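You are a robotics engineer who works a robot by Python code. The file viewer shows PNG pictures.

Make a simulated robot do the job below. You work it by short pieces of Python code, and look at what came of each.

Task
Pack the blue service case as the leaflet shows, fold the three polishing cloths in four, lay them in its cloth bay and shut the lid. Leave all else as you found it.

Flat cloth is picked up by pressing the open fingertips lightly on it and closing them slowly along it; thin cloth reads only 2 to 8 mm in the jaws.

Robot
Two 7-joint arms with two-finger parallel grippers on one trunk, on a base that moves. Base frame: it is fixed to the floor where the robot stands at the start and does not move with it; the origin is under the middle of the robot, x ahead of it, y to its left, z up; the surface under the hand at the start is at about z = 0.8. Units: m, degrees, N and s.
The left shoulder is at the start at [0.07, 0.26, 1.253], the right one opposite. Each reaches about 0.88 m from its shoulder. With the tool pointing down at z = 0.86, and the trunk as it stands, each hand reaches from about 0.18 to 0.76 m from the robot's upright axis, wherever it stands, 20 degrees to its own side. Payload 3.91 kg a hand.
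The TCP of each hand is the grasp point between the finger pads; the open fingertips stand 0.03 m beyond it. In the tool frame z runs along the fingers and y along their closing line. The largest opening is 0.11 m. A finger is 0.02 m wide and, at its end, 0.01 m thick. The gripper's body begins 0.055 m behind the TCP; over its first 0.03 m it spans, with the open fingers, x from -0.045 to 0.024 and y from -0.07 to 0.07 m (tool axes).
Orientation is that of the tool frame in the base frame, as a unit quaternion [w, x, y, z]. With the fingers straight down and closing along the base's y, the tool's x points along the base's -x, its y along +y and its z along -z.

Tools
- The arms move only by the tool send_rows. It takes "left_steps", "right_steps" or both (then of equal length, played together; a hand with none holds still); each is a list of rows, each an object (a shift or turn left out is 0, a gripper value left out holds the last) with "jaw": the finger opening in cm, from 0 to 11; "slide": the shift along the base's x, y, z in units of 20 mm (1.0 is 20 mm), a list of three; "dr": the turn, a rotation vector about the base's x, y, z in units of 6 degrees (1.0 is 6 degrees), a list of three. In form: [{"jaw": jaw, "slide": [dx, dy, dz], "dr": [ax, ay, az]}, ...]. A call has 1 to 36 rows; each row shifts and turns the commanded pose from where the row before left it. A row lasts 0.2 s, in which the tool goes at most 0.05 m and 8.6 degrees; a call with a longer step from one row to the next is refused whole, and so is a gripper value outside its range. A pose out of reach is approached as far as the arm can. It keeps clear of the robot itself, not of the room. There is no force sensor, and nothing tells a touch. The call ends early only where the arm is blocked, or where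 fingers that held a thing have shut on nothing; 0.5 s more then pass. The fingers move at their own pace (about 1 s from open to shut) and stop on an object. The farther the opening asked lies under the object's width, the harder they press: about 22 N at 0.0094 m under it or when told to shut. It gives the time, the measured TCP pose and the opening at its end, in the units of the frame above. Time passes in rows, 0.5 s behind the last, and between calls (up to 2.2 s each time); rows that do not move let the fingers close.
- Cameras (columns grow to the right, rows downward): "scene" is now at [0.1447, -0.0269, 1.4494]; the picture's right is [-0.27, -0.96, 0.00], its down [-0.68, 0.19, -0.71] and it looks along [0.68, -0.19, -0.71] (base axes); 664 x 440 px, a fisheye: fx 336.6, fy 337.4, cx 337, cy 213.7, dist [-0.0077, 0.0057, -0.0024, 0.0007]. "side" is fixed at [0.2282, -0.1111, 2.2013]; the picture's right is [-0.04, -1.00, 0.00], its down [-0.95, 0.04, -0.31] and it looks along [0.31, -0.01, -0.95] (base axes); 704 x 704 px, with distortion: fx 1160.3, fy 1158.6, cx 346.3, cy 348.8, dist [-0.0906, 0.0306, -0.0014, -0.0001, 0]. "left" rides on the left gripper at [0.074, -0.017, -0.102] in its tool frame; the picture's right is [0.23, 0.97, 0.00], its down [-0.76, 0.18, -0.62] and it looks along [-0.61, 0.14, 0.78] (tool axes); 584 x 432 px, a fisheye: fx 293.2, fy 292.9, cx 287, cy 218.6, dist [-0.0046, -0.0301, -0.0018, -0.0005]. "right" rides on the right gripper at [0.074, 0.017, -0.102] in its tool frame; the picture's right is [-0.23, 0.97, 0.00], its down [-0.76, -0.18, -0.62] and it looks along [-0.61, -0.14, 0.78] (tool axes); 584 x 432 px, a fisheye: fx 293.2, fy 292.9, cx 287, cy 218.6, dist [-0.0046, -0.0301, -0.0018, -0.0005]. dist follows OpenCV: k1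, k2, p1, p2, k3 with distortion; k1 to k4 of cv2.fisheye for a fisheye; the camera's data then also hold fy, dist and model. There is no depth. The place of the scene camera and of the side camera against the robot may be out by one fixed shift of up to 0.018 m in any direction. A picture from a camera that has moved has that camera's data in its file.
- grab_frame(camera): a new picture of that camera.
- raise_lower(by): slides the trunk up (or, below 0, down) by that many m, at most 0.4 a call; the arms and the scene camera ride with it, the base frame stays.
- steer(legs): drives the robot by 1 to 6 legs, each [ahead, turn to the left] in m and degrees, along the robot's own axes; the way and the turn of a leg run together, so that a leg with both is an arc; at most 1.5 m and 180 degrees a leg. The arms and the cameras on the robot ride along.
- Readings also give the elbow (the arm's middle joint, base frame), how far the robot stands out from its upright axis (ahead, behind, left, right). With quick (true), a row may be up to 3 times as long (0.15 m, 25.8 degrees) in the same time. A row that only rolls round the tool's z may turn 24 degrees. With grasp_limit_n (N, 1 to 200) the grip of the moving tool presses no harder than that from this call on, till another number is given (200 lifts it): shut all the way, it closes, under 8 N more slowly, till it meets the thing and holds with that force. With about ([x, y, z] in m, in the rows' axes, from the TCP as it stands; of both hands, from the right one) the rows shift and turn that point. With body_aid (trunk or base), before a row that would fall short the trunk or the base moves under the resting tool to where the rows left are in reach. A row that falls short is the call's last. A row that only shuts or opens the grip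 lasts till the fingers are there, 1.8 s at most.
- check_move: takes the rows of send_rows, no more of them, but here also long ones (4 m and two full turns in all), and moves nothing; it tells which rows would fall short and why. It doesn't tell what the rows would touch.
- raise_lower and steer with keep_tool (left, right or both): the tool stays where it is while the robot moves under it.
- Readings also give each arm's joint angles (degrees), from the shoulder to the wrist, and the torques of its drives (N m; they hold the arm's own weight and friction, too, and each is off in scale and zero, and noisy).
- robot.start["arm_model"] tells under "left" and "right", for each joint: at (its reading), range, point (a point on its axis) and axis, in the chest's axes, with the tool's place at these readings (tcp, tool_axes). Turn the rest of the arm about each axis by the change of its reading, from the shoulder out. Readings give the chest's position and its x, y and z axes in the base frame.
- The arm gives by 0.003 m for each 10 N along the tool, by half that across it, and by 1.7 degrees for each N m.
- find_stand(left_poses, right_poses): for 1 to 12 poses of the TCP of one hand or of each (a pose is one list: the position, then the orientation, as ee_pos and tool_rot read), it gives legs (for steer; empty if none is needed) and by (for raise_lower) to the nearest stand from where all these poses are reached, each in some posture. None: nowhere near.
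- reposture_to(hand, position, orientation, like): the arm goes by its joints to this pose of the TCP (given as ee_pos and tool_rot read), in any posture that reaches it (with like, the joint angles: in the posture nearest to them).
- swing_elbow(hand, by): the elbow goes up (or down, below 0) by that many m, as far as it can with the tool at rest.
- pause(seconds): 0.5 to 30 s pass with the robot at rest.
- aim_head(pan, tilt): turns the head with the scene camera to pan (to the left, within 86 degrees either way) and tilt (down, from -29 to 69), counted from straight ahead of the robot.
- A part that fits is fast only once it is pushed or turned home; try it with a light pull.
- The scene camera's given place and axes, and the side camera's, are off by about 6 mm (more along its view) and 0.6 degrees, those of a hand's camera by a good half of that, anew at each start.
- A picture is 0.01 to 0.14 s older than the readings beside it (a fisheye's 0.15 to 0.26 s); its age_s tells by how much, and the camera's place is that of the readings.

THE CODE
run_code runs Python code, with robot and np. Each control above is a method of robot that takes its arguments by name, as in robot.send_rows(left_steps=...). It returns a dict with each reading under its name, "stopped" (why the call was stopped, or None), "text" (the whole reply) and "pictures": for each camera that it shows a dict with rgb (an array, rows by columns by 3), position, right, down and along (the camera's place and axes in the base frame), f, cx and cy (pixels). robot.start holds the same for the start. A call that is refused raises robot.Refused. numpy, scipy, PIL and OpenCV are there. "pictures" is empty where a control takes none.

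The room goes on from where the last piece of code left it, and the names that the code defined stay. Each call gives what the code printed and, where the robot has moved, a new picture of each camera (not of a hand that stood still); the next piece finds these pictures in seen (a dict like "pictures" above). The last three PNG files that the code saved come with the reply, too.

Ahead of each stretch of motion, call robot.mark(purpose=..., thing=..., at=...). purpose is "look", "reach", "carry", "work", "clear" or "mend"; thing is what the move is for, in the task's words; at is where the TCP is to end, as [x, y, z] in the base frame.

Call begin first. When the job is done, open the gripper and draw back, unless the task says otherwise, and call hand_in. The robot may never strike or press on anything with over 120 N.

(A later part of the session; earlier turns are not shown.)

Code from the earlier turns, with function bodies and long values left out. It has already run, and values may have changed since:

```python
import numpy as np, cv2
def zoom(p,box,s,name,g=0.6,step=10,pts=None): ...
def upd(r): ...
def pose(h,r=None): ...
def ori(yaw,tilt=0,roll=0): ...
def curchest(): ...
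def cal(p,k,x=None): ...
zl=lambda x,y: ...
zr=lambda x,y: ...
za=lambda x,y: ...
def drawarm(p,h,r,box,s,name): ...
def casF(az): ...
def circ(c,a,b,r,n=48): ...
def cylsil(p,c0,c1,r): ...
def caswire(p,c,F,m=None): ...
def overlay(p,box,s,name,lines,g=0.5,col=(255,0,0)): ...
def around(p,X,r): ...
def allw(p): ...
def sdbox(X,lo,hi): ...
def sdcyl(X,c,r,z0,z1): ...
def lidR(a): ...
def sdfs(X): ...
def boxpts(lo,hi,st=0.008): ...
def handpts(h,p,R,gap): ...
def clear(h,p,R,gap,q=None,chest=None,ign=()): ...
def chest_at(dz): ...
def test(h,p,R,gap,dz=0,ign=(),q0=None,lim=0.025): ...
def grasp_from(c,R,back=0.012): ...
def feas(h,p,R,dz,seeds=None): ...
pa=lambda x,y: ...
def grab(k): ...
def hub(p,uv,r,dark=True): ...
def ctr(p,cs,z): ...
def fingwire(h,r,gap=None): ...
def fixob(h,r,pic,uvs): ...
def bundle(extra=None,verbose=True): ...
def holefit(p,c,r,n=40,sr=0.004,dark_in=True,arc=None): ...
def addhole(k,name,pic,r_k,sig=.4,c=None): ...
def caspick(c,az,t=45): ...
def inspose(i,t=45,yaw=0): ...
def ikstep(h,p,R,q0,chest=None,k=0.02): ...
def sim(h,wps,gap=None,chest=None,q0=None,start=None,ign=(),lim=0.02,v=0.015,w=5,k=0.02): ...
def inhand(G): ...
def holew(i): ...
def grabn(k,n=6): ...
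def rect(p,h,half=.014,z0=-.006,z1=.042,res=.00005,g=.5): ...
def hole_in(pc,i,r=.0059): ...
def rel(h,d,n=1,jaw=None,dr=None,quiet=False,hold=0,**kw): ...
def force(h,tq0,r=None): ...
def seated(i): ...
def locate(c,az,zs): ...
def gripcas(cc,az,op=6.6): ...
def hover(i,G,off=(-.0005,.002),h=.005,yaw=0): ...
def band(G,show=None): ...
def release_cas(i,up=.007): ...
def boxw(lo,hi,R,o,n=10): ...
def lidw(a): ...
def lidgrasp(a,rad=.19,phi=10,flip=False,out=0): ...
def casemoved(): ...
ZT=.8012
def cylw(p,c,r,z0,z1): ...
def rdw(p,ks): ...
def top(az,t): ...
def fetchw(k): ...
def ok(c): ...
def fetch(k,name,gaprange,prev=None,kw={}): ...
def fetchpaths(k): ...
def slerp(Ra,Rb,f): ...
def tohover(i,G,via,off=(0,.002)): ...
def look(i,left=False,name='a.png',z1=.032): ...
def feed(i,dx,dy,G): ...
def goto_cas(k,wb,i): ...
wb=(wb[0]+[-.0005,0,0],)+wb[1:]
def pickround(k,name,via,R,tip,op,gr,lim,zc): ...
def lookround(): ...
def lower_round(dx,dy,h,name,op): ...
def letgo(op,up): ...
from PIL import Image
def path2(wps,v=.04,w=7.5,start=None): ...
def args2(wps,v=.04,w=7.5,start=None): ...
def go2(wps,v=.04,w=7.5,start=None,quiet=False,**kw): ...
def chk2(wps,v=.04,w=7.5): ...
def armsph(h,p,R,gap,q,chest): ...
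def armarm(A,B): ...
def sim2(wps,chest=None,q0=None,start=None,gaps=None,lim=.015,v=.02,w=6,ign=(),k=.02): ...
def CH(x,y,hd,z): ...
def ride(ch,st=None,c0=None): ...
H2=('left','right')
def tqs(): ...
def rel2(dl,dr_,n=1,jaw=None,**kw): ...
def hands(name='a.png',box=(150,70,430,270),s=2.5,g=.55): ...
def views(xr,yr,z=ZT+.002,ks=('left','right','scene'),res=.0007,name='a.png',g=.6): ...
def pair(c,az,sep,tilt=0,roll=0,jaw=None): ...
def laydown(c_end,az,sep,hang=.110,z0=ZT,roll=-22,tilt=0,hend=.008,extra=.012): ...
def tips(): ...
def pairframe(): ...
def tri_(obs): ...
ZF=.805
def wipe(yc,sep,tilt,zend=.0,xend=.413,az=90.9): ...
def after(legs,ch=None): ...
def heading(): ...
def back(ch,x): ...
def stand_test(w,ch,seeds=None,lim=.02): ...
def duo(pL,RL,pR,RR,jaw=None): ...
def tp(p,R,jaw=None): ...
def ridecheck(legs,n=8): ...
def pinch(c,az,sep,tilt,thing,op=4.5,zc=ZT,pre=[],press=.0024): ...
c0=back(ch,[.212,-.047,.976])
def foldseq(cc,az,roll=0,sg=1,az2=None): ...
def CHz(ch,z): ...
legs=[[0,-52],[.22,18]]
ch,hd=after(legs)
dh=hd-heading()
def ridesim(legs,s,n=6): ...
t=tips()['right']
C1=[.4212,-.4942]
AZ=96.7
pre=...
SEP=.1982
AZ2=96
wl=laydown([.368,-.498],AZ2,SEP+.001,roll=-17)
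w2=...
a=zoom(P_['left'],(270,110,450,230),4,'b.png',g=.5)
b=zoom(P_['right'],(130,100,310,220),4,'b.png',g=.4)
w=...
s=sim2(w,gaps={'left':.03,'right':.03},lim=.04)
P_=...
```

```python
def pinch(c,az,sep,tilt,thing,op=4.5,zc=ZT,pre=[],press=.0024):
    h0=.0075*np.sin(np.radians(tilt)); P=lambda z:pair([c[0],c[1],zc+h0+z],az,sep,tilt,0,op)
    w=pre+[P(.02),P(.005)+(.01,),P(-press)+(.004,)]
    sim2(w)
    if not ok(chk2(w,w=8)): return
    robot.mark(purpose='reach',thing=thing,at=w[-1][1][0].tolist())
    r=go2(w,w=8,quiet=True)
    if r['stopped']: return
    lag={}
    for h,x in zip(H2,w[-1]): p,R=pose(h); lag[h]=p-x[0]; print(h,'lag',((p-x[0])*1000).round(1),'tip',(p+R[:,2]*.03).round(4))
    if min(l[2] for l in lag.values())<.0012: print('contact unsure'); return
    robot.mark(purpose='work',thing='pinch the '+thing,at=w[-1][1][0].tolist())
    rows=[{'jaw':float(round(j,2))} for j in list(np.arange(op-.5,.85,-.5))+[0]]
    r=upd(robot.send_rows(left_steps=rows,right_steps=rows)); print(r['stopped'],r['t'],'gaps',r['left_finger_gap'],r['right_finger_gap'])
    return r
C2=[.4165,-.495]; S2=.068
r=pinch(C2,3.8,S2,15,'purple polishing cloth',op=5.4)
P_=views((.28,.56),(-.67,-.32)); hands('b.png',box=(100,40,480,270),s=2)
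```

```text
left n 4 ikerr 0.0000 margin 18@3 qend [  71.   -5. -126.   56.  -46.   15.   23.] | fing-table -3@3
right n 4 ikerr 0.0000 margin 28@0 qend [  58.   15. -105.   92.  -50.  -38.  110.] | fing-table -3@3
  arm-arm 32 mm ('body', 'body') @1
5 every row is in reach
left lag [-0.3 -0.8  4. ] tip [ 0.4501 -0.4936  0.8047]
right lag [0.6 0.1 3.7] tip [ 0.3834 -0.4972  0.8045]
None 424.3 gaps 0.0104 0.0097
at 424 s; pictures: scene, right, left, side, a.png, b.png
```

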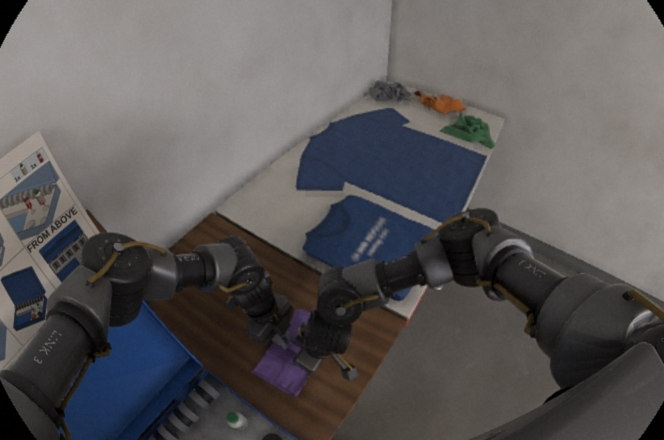

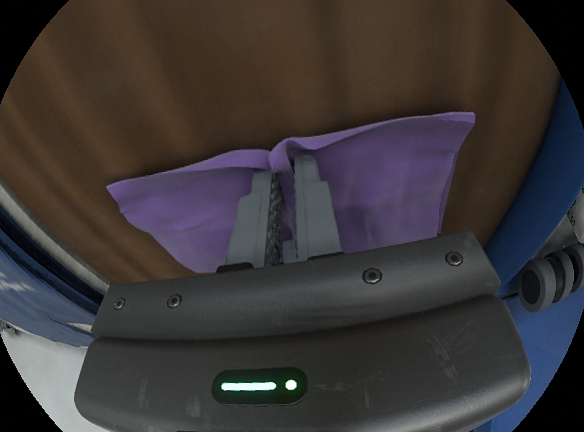

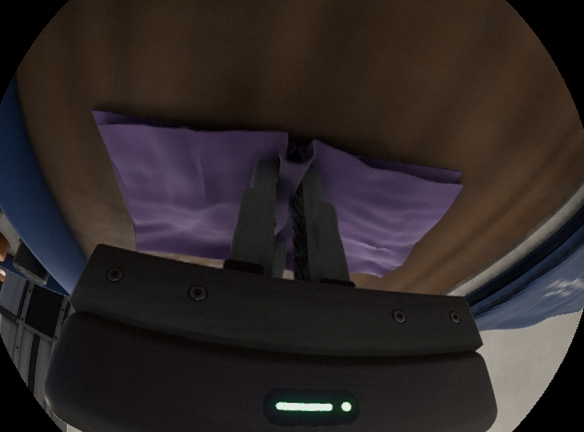

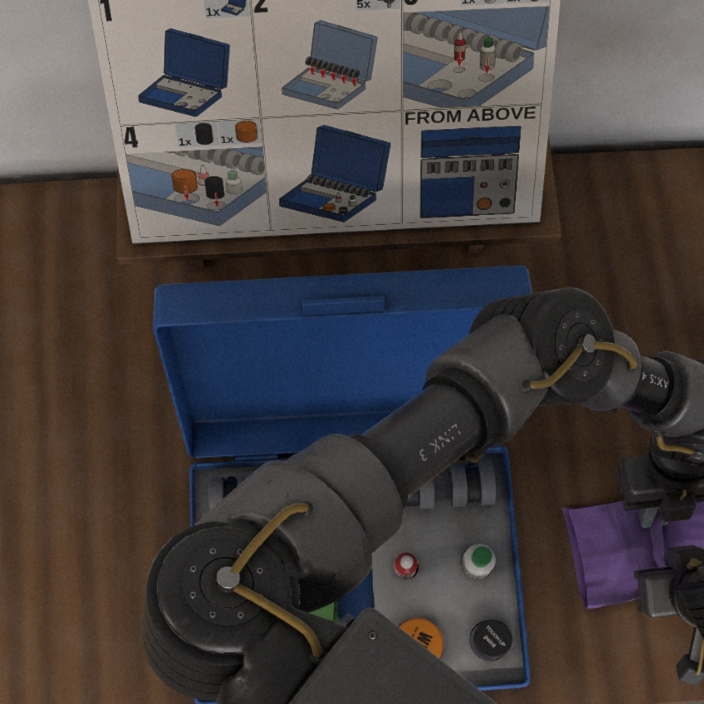

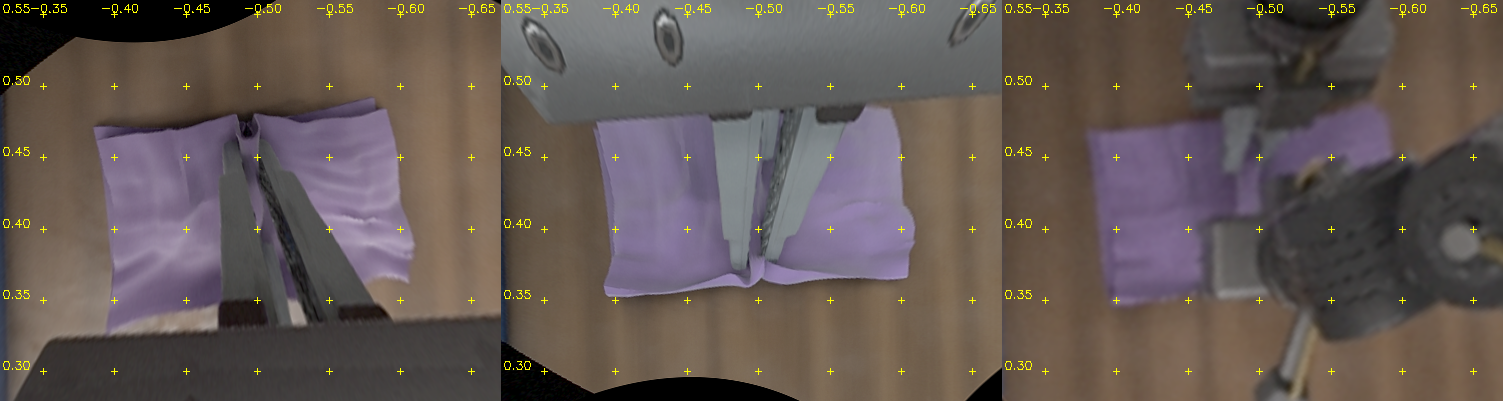

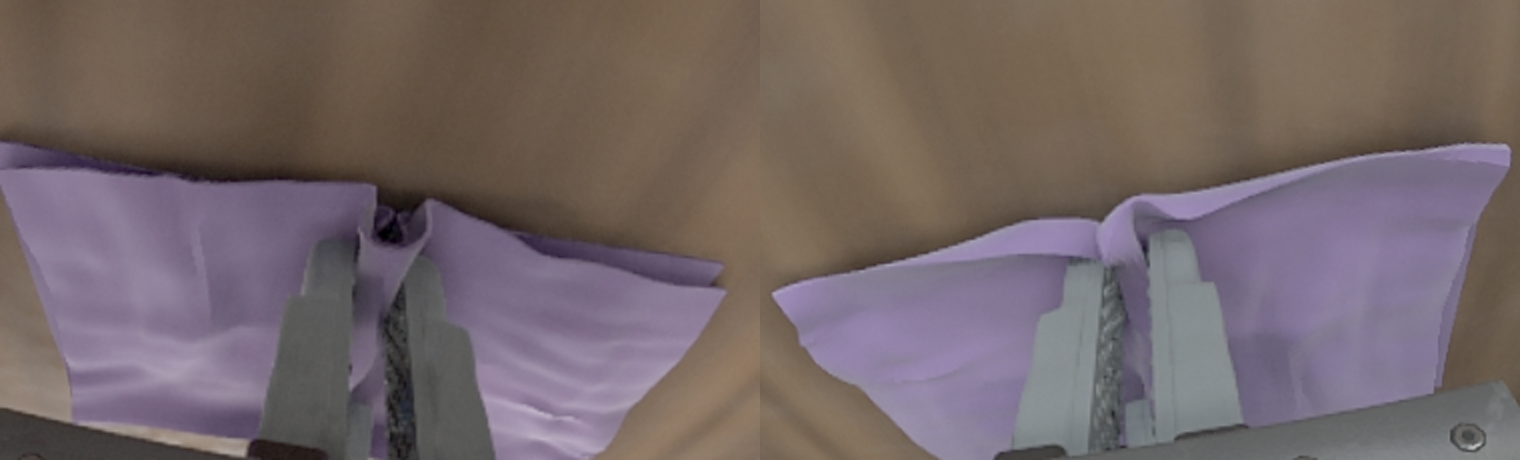

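```python
r=upd(robot.pause(.5)); print(r['left_finger_gap'],r['right_finger_gap']); hands('b.png',box=(200,100,380,240),s=4)
legs=[[-.18,54]]; ch,hd=after(legs); dh=hd-heading(); c0=back(ch,[.208,-.047,.98]); print(ch[0].round(3),hd,c0.round(3),90.9-dh)
wlift=[pair([*C2,ZT+.03],3.8,S2,15)+(.012,),pair([.412,-.49,ZT+.09],3.8,S2,15)+(.02,),pair([.385,-.46,ZT+.16],15,S2,15)+(.025,),pair(c0,90.9-dh,S2,15)+(.03,)]
s=sim2(wlift,lim=.04); ridesim(legs,s,10)
wb=wipe(-.047,S2,15,zend=.02,xend=.405); wb[0]=pair([.2,-.047,.955],90.9,S2,15)+(.025,); wb[1]=pair([.21,-.047,.918],90.9,S2,15)+(.016,)
s2=sim2(wb,chest=ch,q0=s['q0'],start=ride(ch,s['start']),lim=.03)
```

```text
Traceback (most recent call last):
  File "code156", line 1, in <module>
    r=upd(robot.pause(.5)); print(r['left_finger_gap'],r['right_finger_gap']); hands('b.png',box=(200,100,380,240),s=4)
          ~~~~~~~~~~~^^^^
TypeError: Robot.__getattr__.<locals>.call() takes 0 positional arguments but 1 was given
at 424 s; pictures: none, as the robot has not moved
```

```python
r=upd(robot.pause(seconds=.5)); print(r['left_finger_gap'],r['right_finger_gap']); hands('b.png',box=(200,100,380,240),s=4)
legs=[[-.18,54]]; ch,hd=after(legs); dh=hd-heading(); c0=back(ch,[.208,-.047,.98]); print(ch[0].round(3),hd,c0.round(3),90.9-dh)
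wlift=[pair([*C2,ZT+.03],3.8,S2,15)+(.012,),pair([.412,-.49,ZT+.09],3.8,S2,15)+(.02,),pair([.385,-.46,ZT+.16],15,S2,15)+(.025,),pair(c0,90.9-dh,S2,15)+(.03,)]
s=sim2(wlift,lim=.04); ridesim(legs,s,10)
wb=wipe(-.047,S2,15,zend=.02,xend=.405); wb[0]=pair([.2,-.047,.955],90.9,S2,15)+(.025,); wb[1]=pair([.21,-.047,.918],90.9,S2,15)+(.016,)
s2=sim2(wb,chest=ch,q0=s['q0'],start=ride(ch,s['start']),lim=.03)
```

```text
0.0104 0.0097
[-0.085 -0.139  1.374] 13.501871455313008 [ 0.33  -0.362  0.98 ] 36.900000000000006
left n 18 ikerr 0.0000 margin 13@17 qend [  81.   16. -106.  131.  -66.  -21.   97.] | fing-table 14@0
right n 18 ikerr 0.0000 margin 12@10 qend [  82.    3. -109.  132.  -69.  -30.  136.] | fing-table 14@0
  arm-arm 30 mm ('body', 'body') @14
[((91, ('fing', 'cln')), 'left', 0, 2), ((94, ('fing', 'cln')), 'left', 0, 1), ((97, ('fing', 'oil')), 'left', 0, 4)]
left n 17 ikerr 0.0000 margin 14@0 qend [  68.    5. -106.   67.  -54.   -3.   48.] | fing-insert 21@16, fing-rim 25@9, body-c0 25@16
right n 17 ikerr 0.0000 margin 13@0 qend [  67.   16. -107.   83.  -49.  -15.   74.] | fing-insert 22@16, body-c2 24@16, fing-rim 26@9
  arm-arm 32 mm ('body', 'body') @2
at 425 s; pictures: scene, side, b.png
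```

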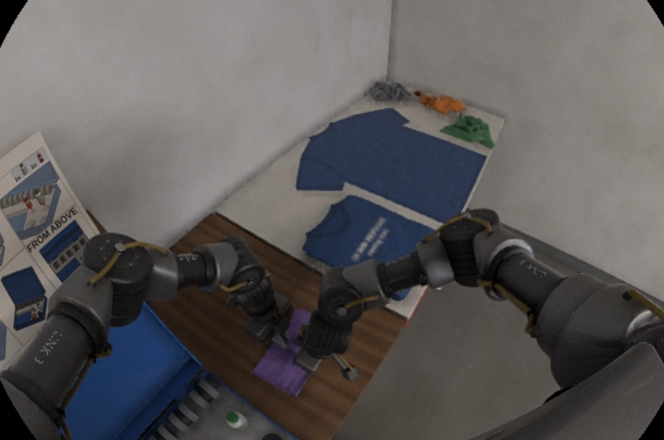

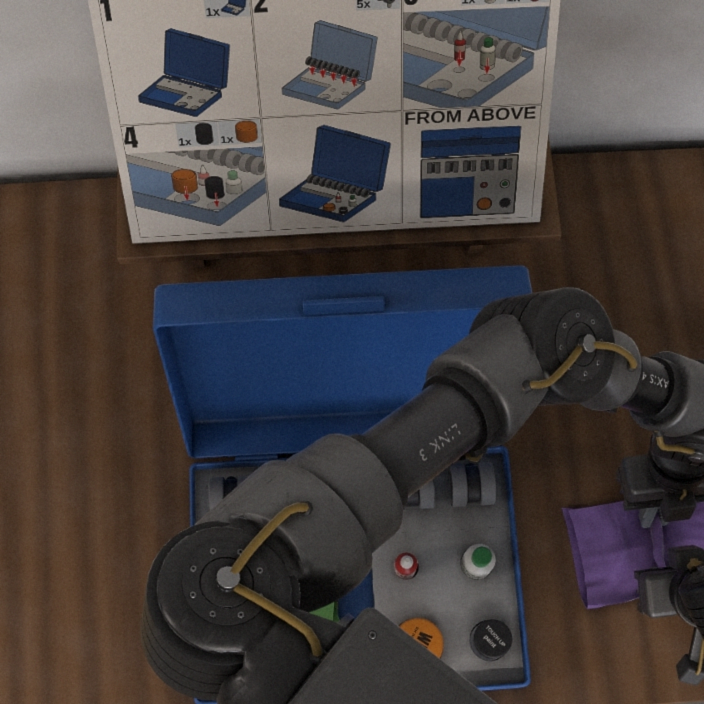

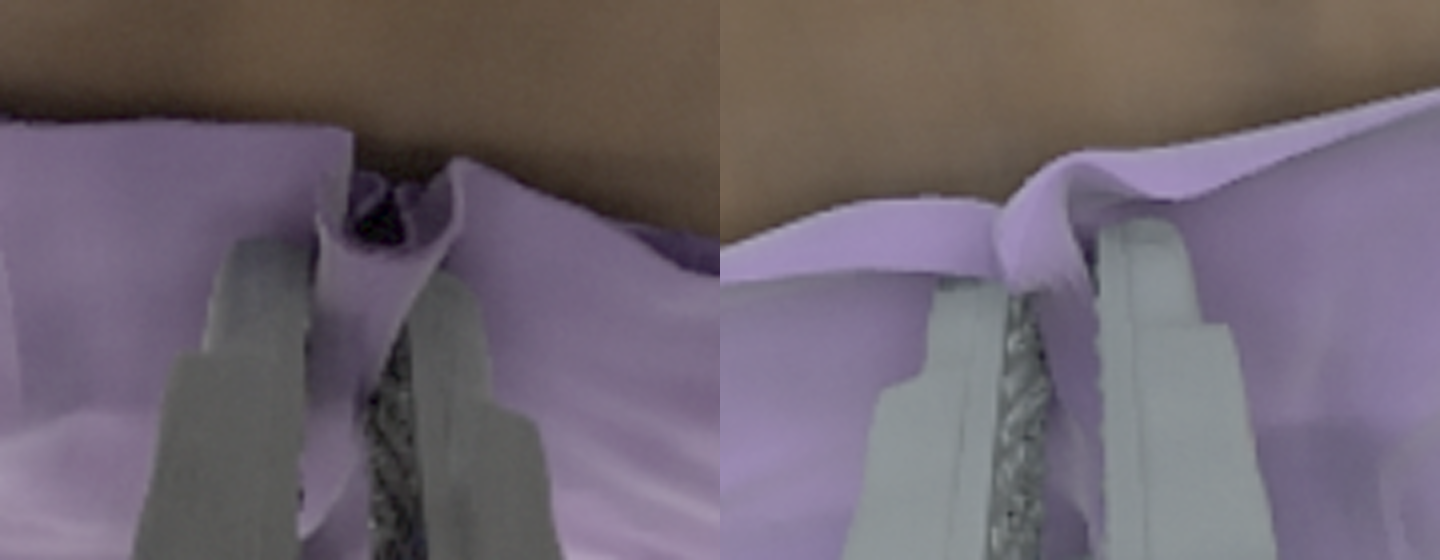

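```python
if ok(chk2(wlift)):
    robot.mark(purpose='work',thing='fold the purple polishing cloth in four',at=wlift[-1][1][0].tolist())
    r=go2(wlift)
a=zoom(grab('left'),(200,40,390,200),4,'a.png',g=.55); b=zoom(grab('right'),(190,35,380,195),4,'a.png',g=.55)
Image.fromarray(np.hstack([a,b])).save('a.png')
```

```text
16 every row is in reach
left [ 0.3642 -0.3376  1.0054] z [-0.207 -0.155 -0.966] y [ 0.602 -0.798 -0.001] gap 0.0043 q [83.0, 14.9, -110.3, 130.5, -61.5, -21.8, 96.6] elbow [0.633, -0.215, 1.318]
right [ 0.2969 -0.3889  1.006 ] z [ 0.205  0.15  -0.967] y [-0.6    0.8   -0.003] gap 0.0094 q [82.3, 2.8, -110.5, 132.1, -69.1, -31.0, 137.0] elbow [0.261, -0.659, 1.312]
t 428.6 chest [0.0856, -0.1811, 1.3738]
at 429 s; pictures: scene, right, left, side, a.png
```

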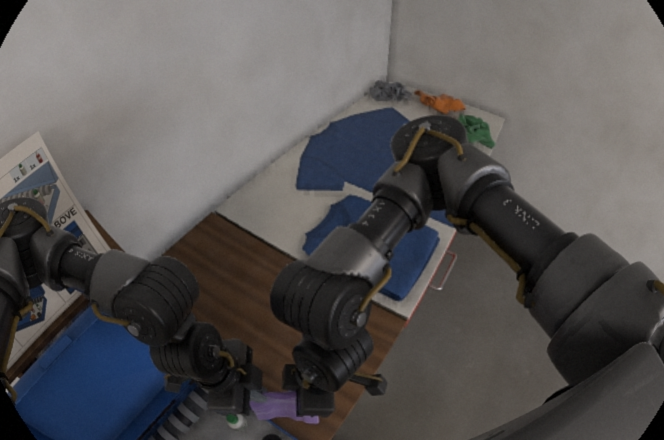

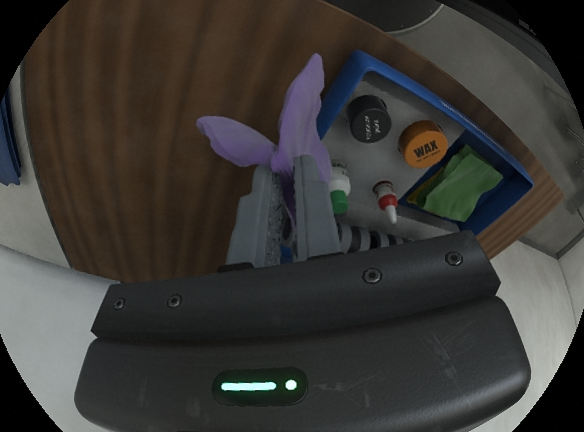

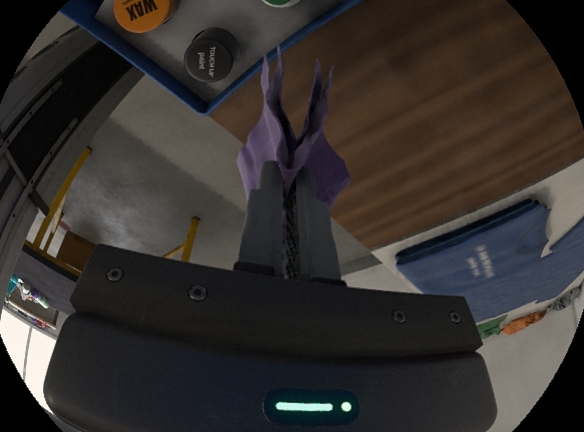

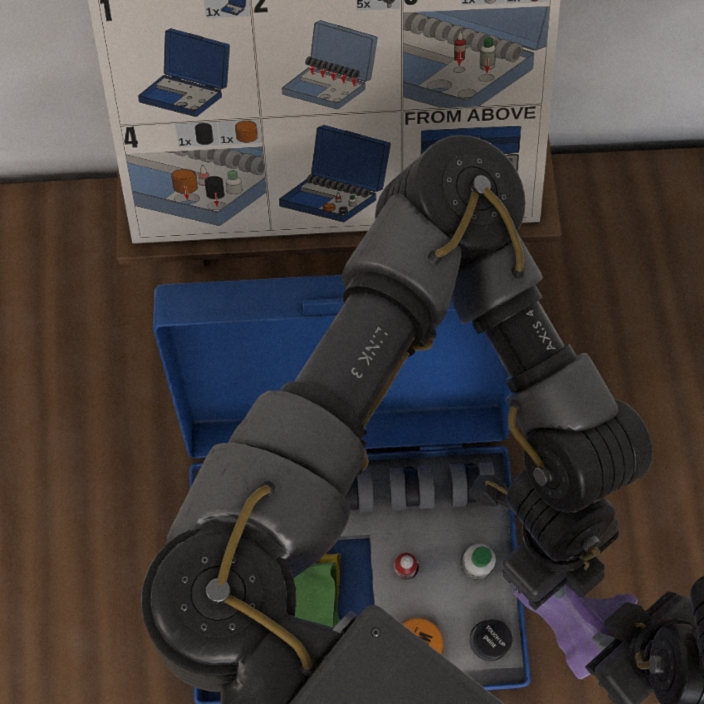

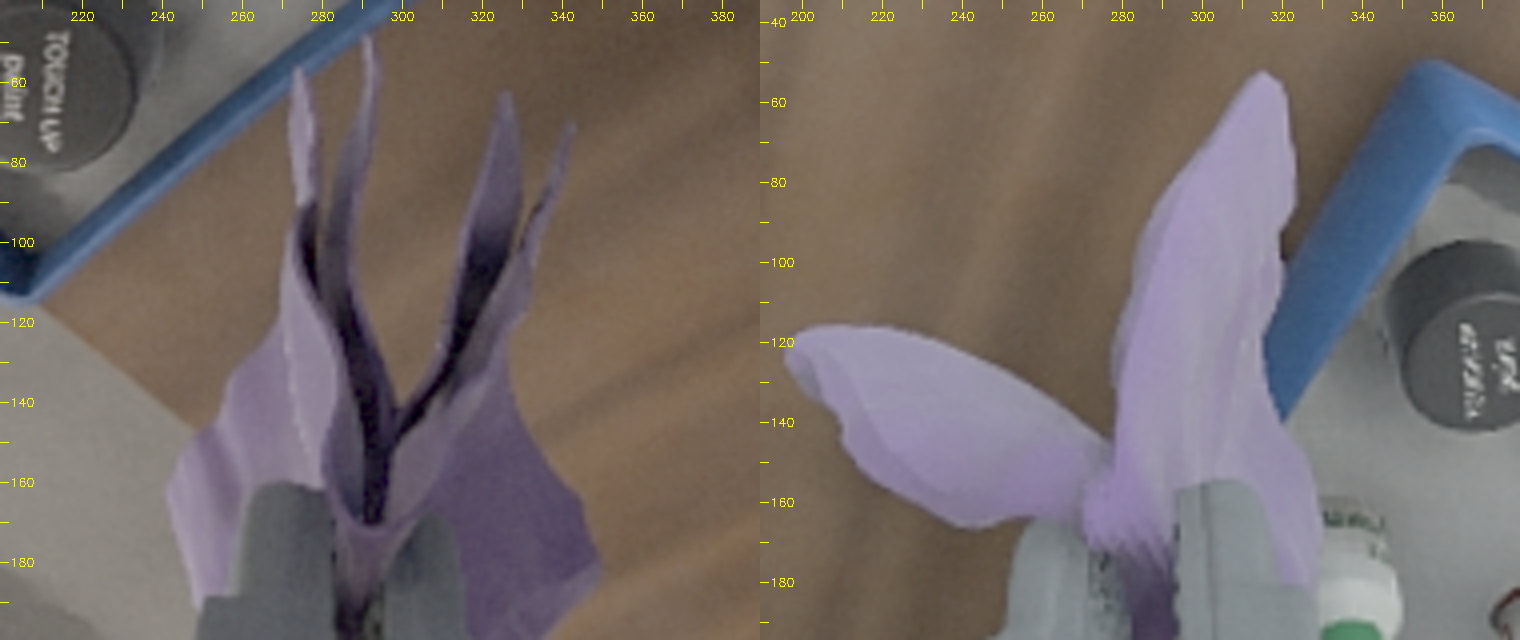

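```python
P_={k:cal(grab(k),k) for k in ('left','right','side')}
c,Fm=pairframe()
for nm,o in dict(lead={'right':(197,123),'left':(350,182),'side':(637,598)},trail={'right':(316,53),'left':(241,162),'side':(582,678)}).items():
    X,e=tri_(o); print(nm,X.round(3),'toward robot,left,up',(Fm@(X-c)).round(3),e)
if ridecheck(legs)>15:
    robot.mark(purpose='carry',thing='purple polishing cloth into the cloth bay',at=[.405,-.089,.864])
    r=upd(robot.steer(legs=legs)); print(r['stopped'],heading(),curchest()[0],tips(),r['left_finger_gap'],r['right_finger_gap'])
a=zoom(grab('left'),(200,40,390,200),4,'a.png',g=.55); b=zoom(grab('right'),(190,35,380,195),4,'a.png',g=.55)
Image.fromarray(np.hstack([a,b])).save('a.png')
```

```text
lead [ 0.348 -0.44   0.895] toward robot,left,up [-0.071 -0.033 -0.082] [np.float64(1.3), np.float64(0.3), np.float64(1.2)]
trail [ 0.266 -0.374  0.872] toward robot,left,up [ 0.031 -0.058 -0.104] [np.float64(1.1), np.float64(1.0), np.float64(1.5)]
[((89, ('fing', 'cln')), 'left', 0, 1), ((90, ('fing', 'cln')), 'left', 0, 2), ((94, ('fing', 'oil')), 'left', 0, 3)]
None 12.474119576629755 [-0.082  -0.1369  1.3738] {'left': array([ 0.2102, -0.0161,  0.9768]), 'right': array([ 0.2114, -0.0857,  0.9764])} 0.0043 0.009
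at 433 s; pictures: scene, right, left, side, a.png
```

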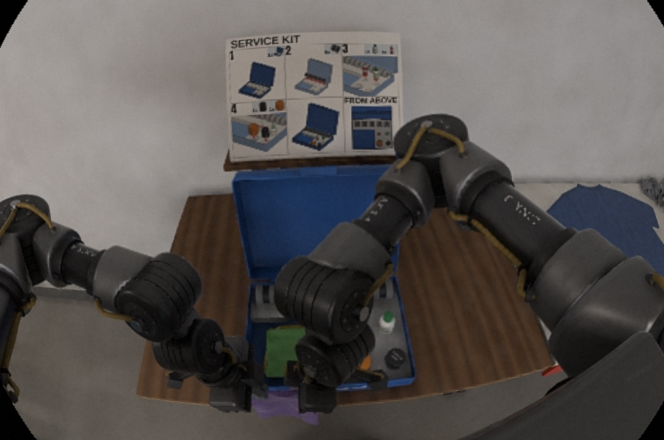

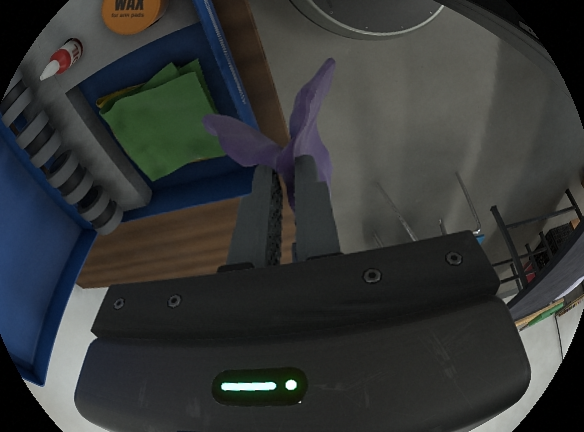

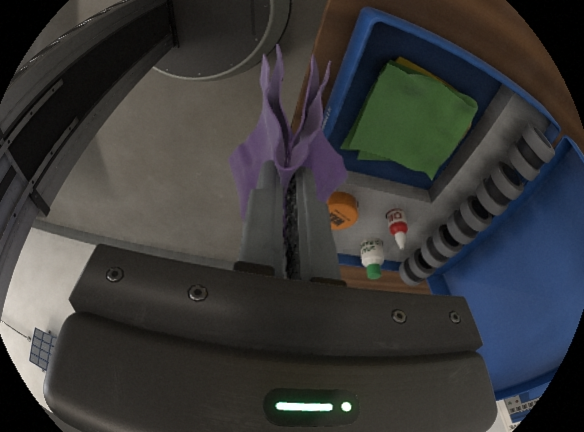

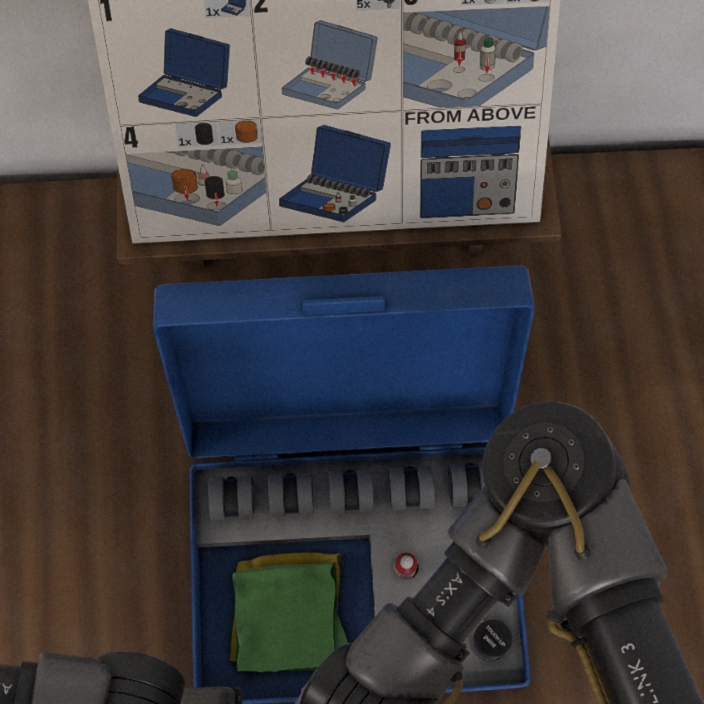

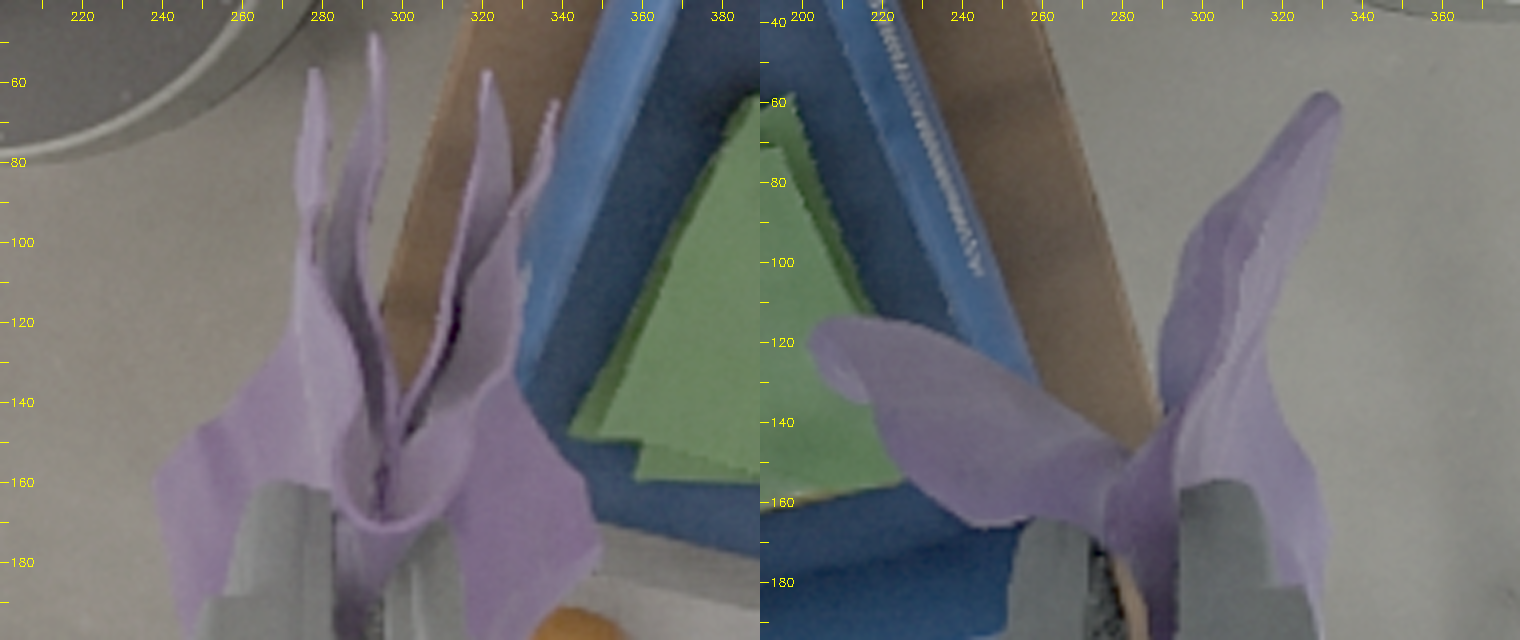

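```python
pts=[(.178,-.066,.952,.025),(.180,-.067,.914,.016),(.228,-.056,.909,.014),(.264,-.049,.892,.014),(.30,-.047,.874,.016),(.338,-.046,.857,.016),(.372,-.046,.846,.014),(.399,-.046,.839,.012)]
w=[pair([x,y,z],90.9,S2,15)+(v,) for x,y,z,v in pts]
s=sim2(w,lim=.025)
if ok(chk2(w)):
    r=go2(w)
P_=views((.24,.50),(-.19,.09),z=ZF+.02,res=.0006); hands('b.png',box=(60,50,500,270),s=1.75)
P_['side']=cal(grabn('side',3),'side'); zoom(P_['side'],(210,540,380,690),5,'c.png',g=.6);
```

```text
left n 21 ikerr 0.0000 margin 12@2 qend [  69.    8. -106.   72.  -53.   -5.   50.] | 
right n 21 ikerr 0.0000 margin 10@2 qend [  68.   15. -106.   85.  -50.  -16.   75.] | 
  arm-arm 32 mm ('body', 'body') @3
24 every row is in reach
left [ 0.3969 -0.0042  0.868 ] z [ 0.005 -0.261 -0.965] y [1.    0.017 0.001] gap 0.0043 q [71.3, 7.1, -112.3, 73.0, -48.9, -2.3, 53.9] elbow [0.271, 0.227, 1.241]
right [ 0.3986 -0.0873  0.8686] z [ 0.001  0.263 -0.965] y [-1.    -0.014 -0.005] gap 0.009 q [70.2, 14.3, -111.7, 85.4, -46.2, -14.6, 77.9] elbow [0.395, -0.364, 1.237]
t 439.2 chest [-0.0834, -0.1365, 1.3741]
at 439 s; pictures: scene, right, left, side, a.png, b.png, c.png
```

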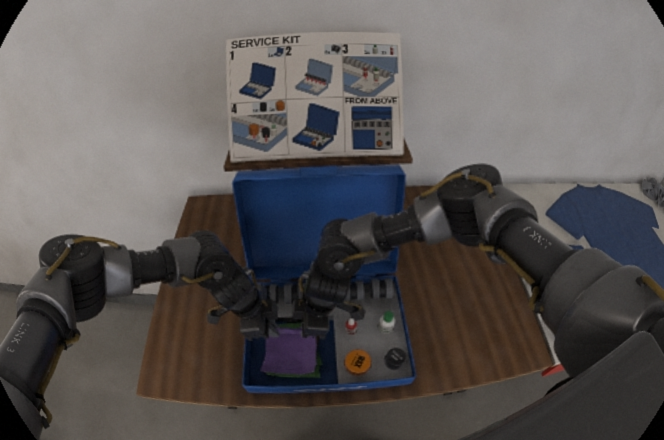

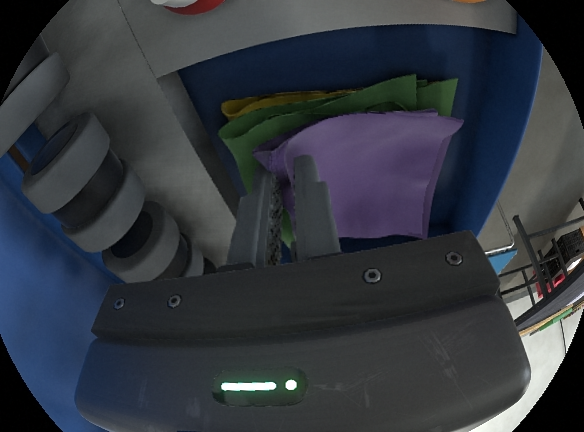

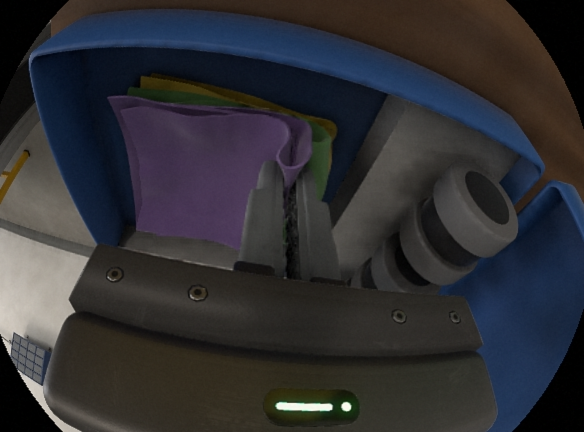

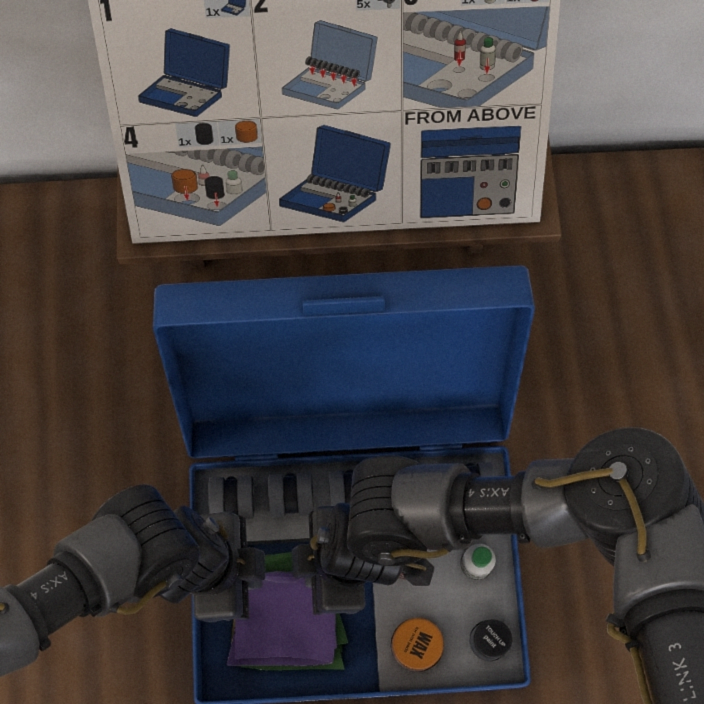

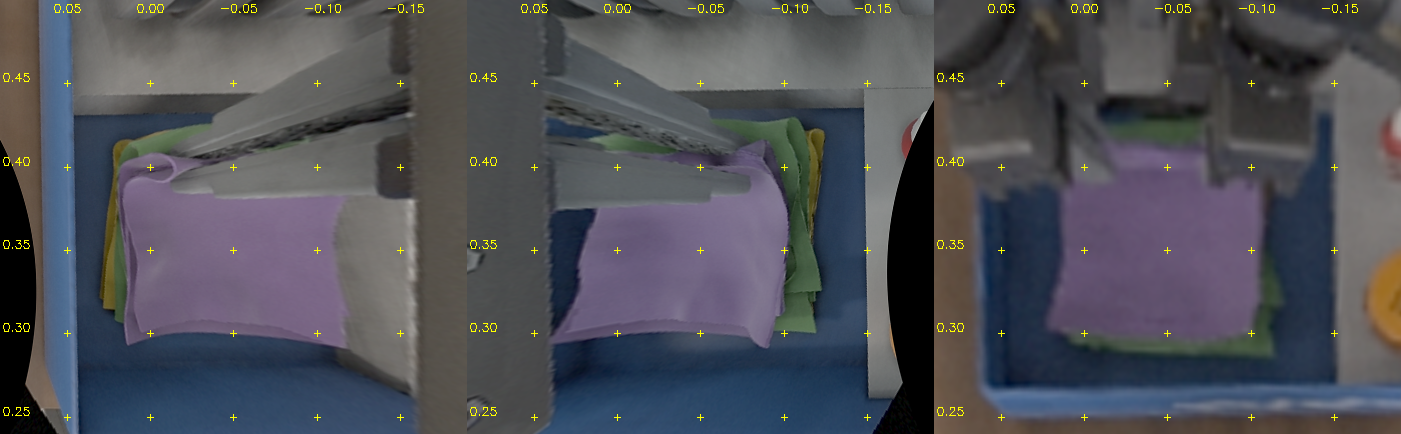

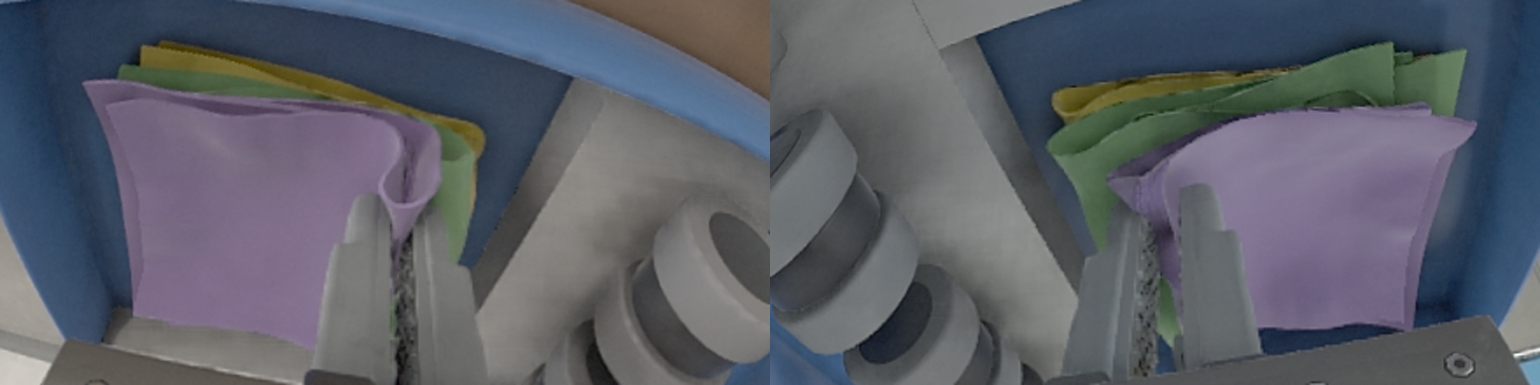

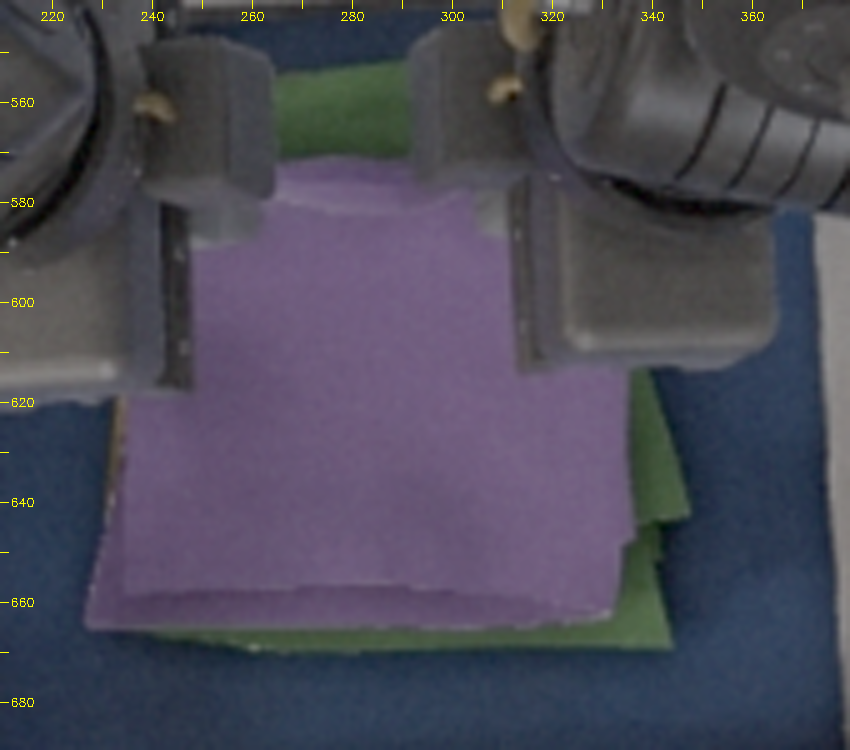

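```python
zoom(grabn('right',6),(200,60,480,190),5.2,'a.png',g=.45); zoom(grabn('left',6),(95,60,350,190),5.6,'b.png',g=.45);
```

```text
at 439 s; pictures: a.png, b.png
```

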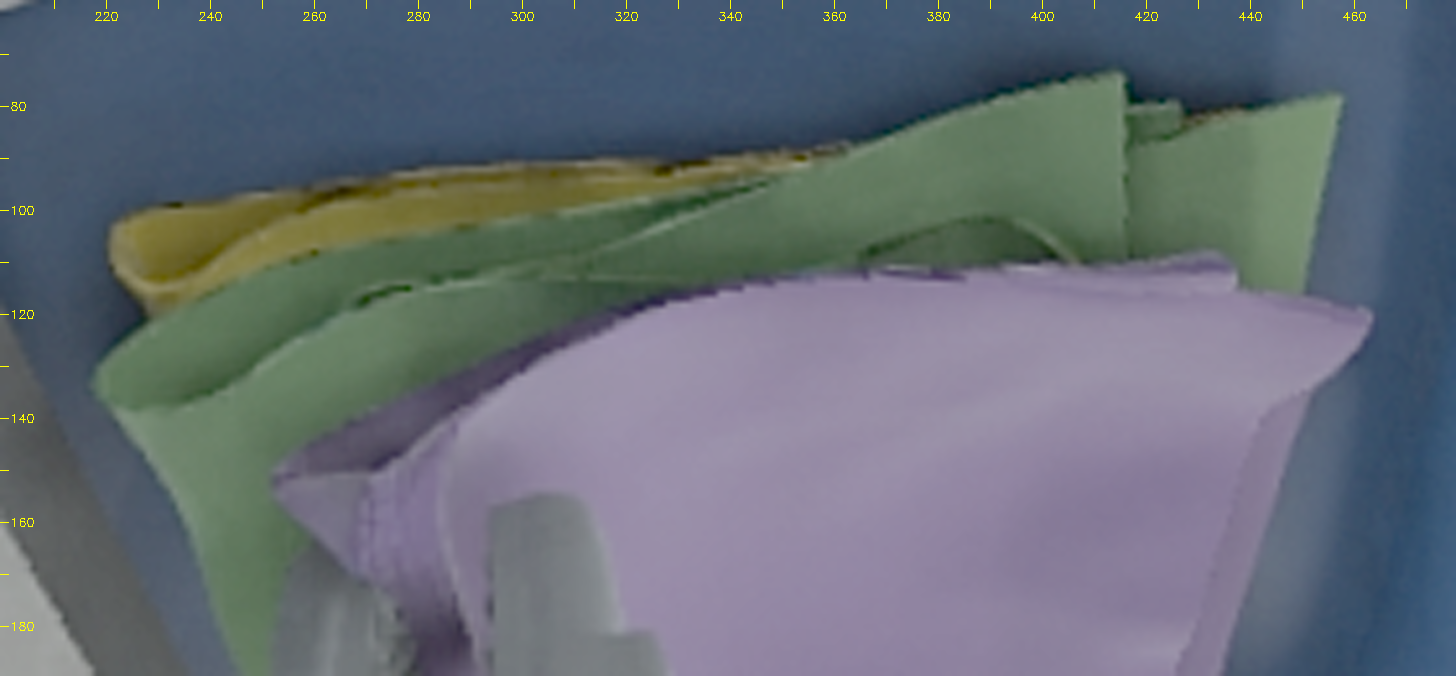

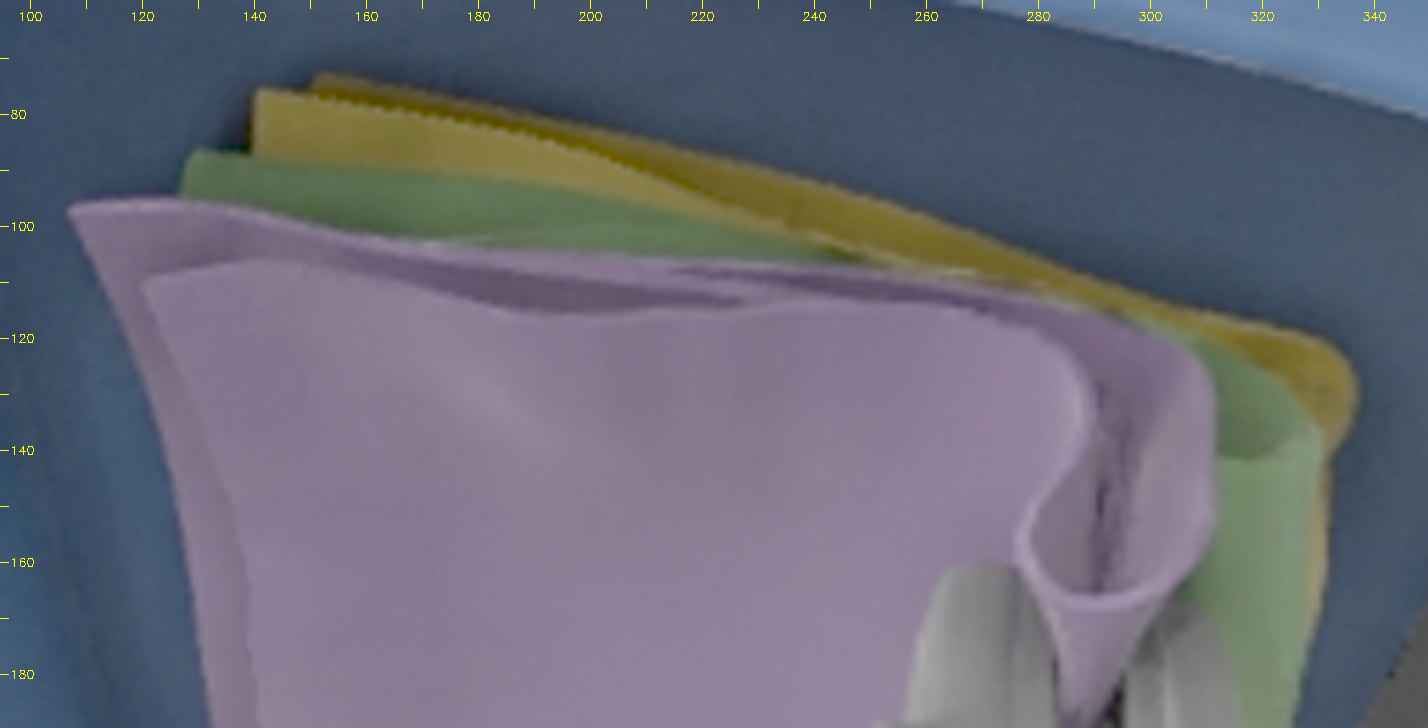

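```python
pts=[(.383,-.046,.862,.014),(.358,-.046,.888,.016),(.328,-.046,.912,.016),(.305,-.046,.932,.016),(.30,-.046,.952,.016)]
w=[pair([x,y,z],90.9,S2,15)+(v,) for x,y,z,v in pts]
s=sim2(w,lim=.025)
if ok(chk2(w)):
    robot.mark(purpose='mend',thing='free the curled corner of the green polishing cloth',at=w[-1][1][0].tolist())
    r=go2(w)
P_={k:cal(grab(k),k) for k in ('left','right','scene','side')}
a=zoom(P_['left'],(200,30,440,200),3.2,'a.png',g=.5); b=zoom(P_['right'],(130,25,370,195),3.2,'a.png',g=.5)
Image.fromarray(np.hstack([a,b])).save('a.png')
```

```text
left n 10 ikerr 0.0000 margin 22@9 qend [  79.   17. -104.  111.  -62.  -14.   78.] | 
right n 10 ikerr 0.0000 margin 20@9 qend [  78.   14. -105.  116.  -64.  -24.  108.] | 
  arm-arm 32 mm ('body', 'body') @0
12 every row is in reach
left [ 0.2996 -0.0044  0.981 ] z [ 0.008 -0.258 -0.966] y [1.    0.018 0.003] gap 0.0043 q [80.5, 16.3, -107.1, 110.8, -59.2, -13.1, 78.5] elbow [0.268, 0.287, 1.304]
right [ 0.3007 -0.0878  0.9807] z [-0.009  0.257 -0.966] y [-1.    -0.015  0.005] gap 0.009 q [79.5, 13.9, -107.5, 116.1, -61.4, -22.9, 108.1] elbow [0.412, -0.357, 1.297]
t 442.6 chest [-0.0838, -0.1364, 1.3746]
at 443 s; pictures: scene, right, left, side, a.png
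```

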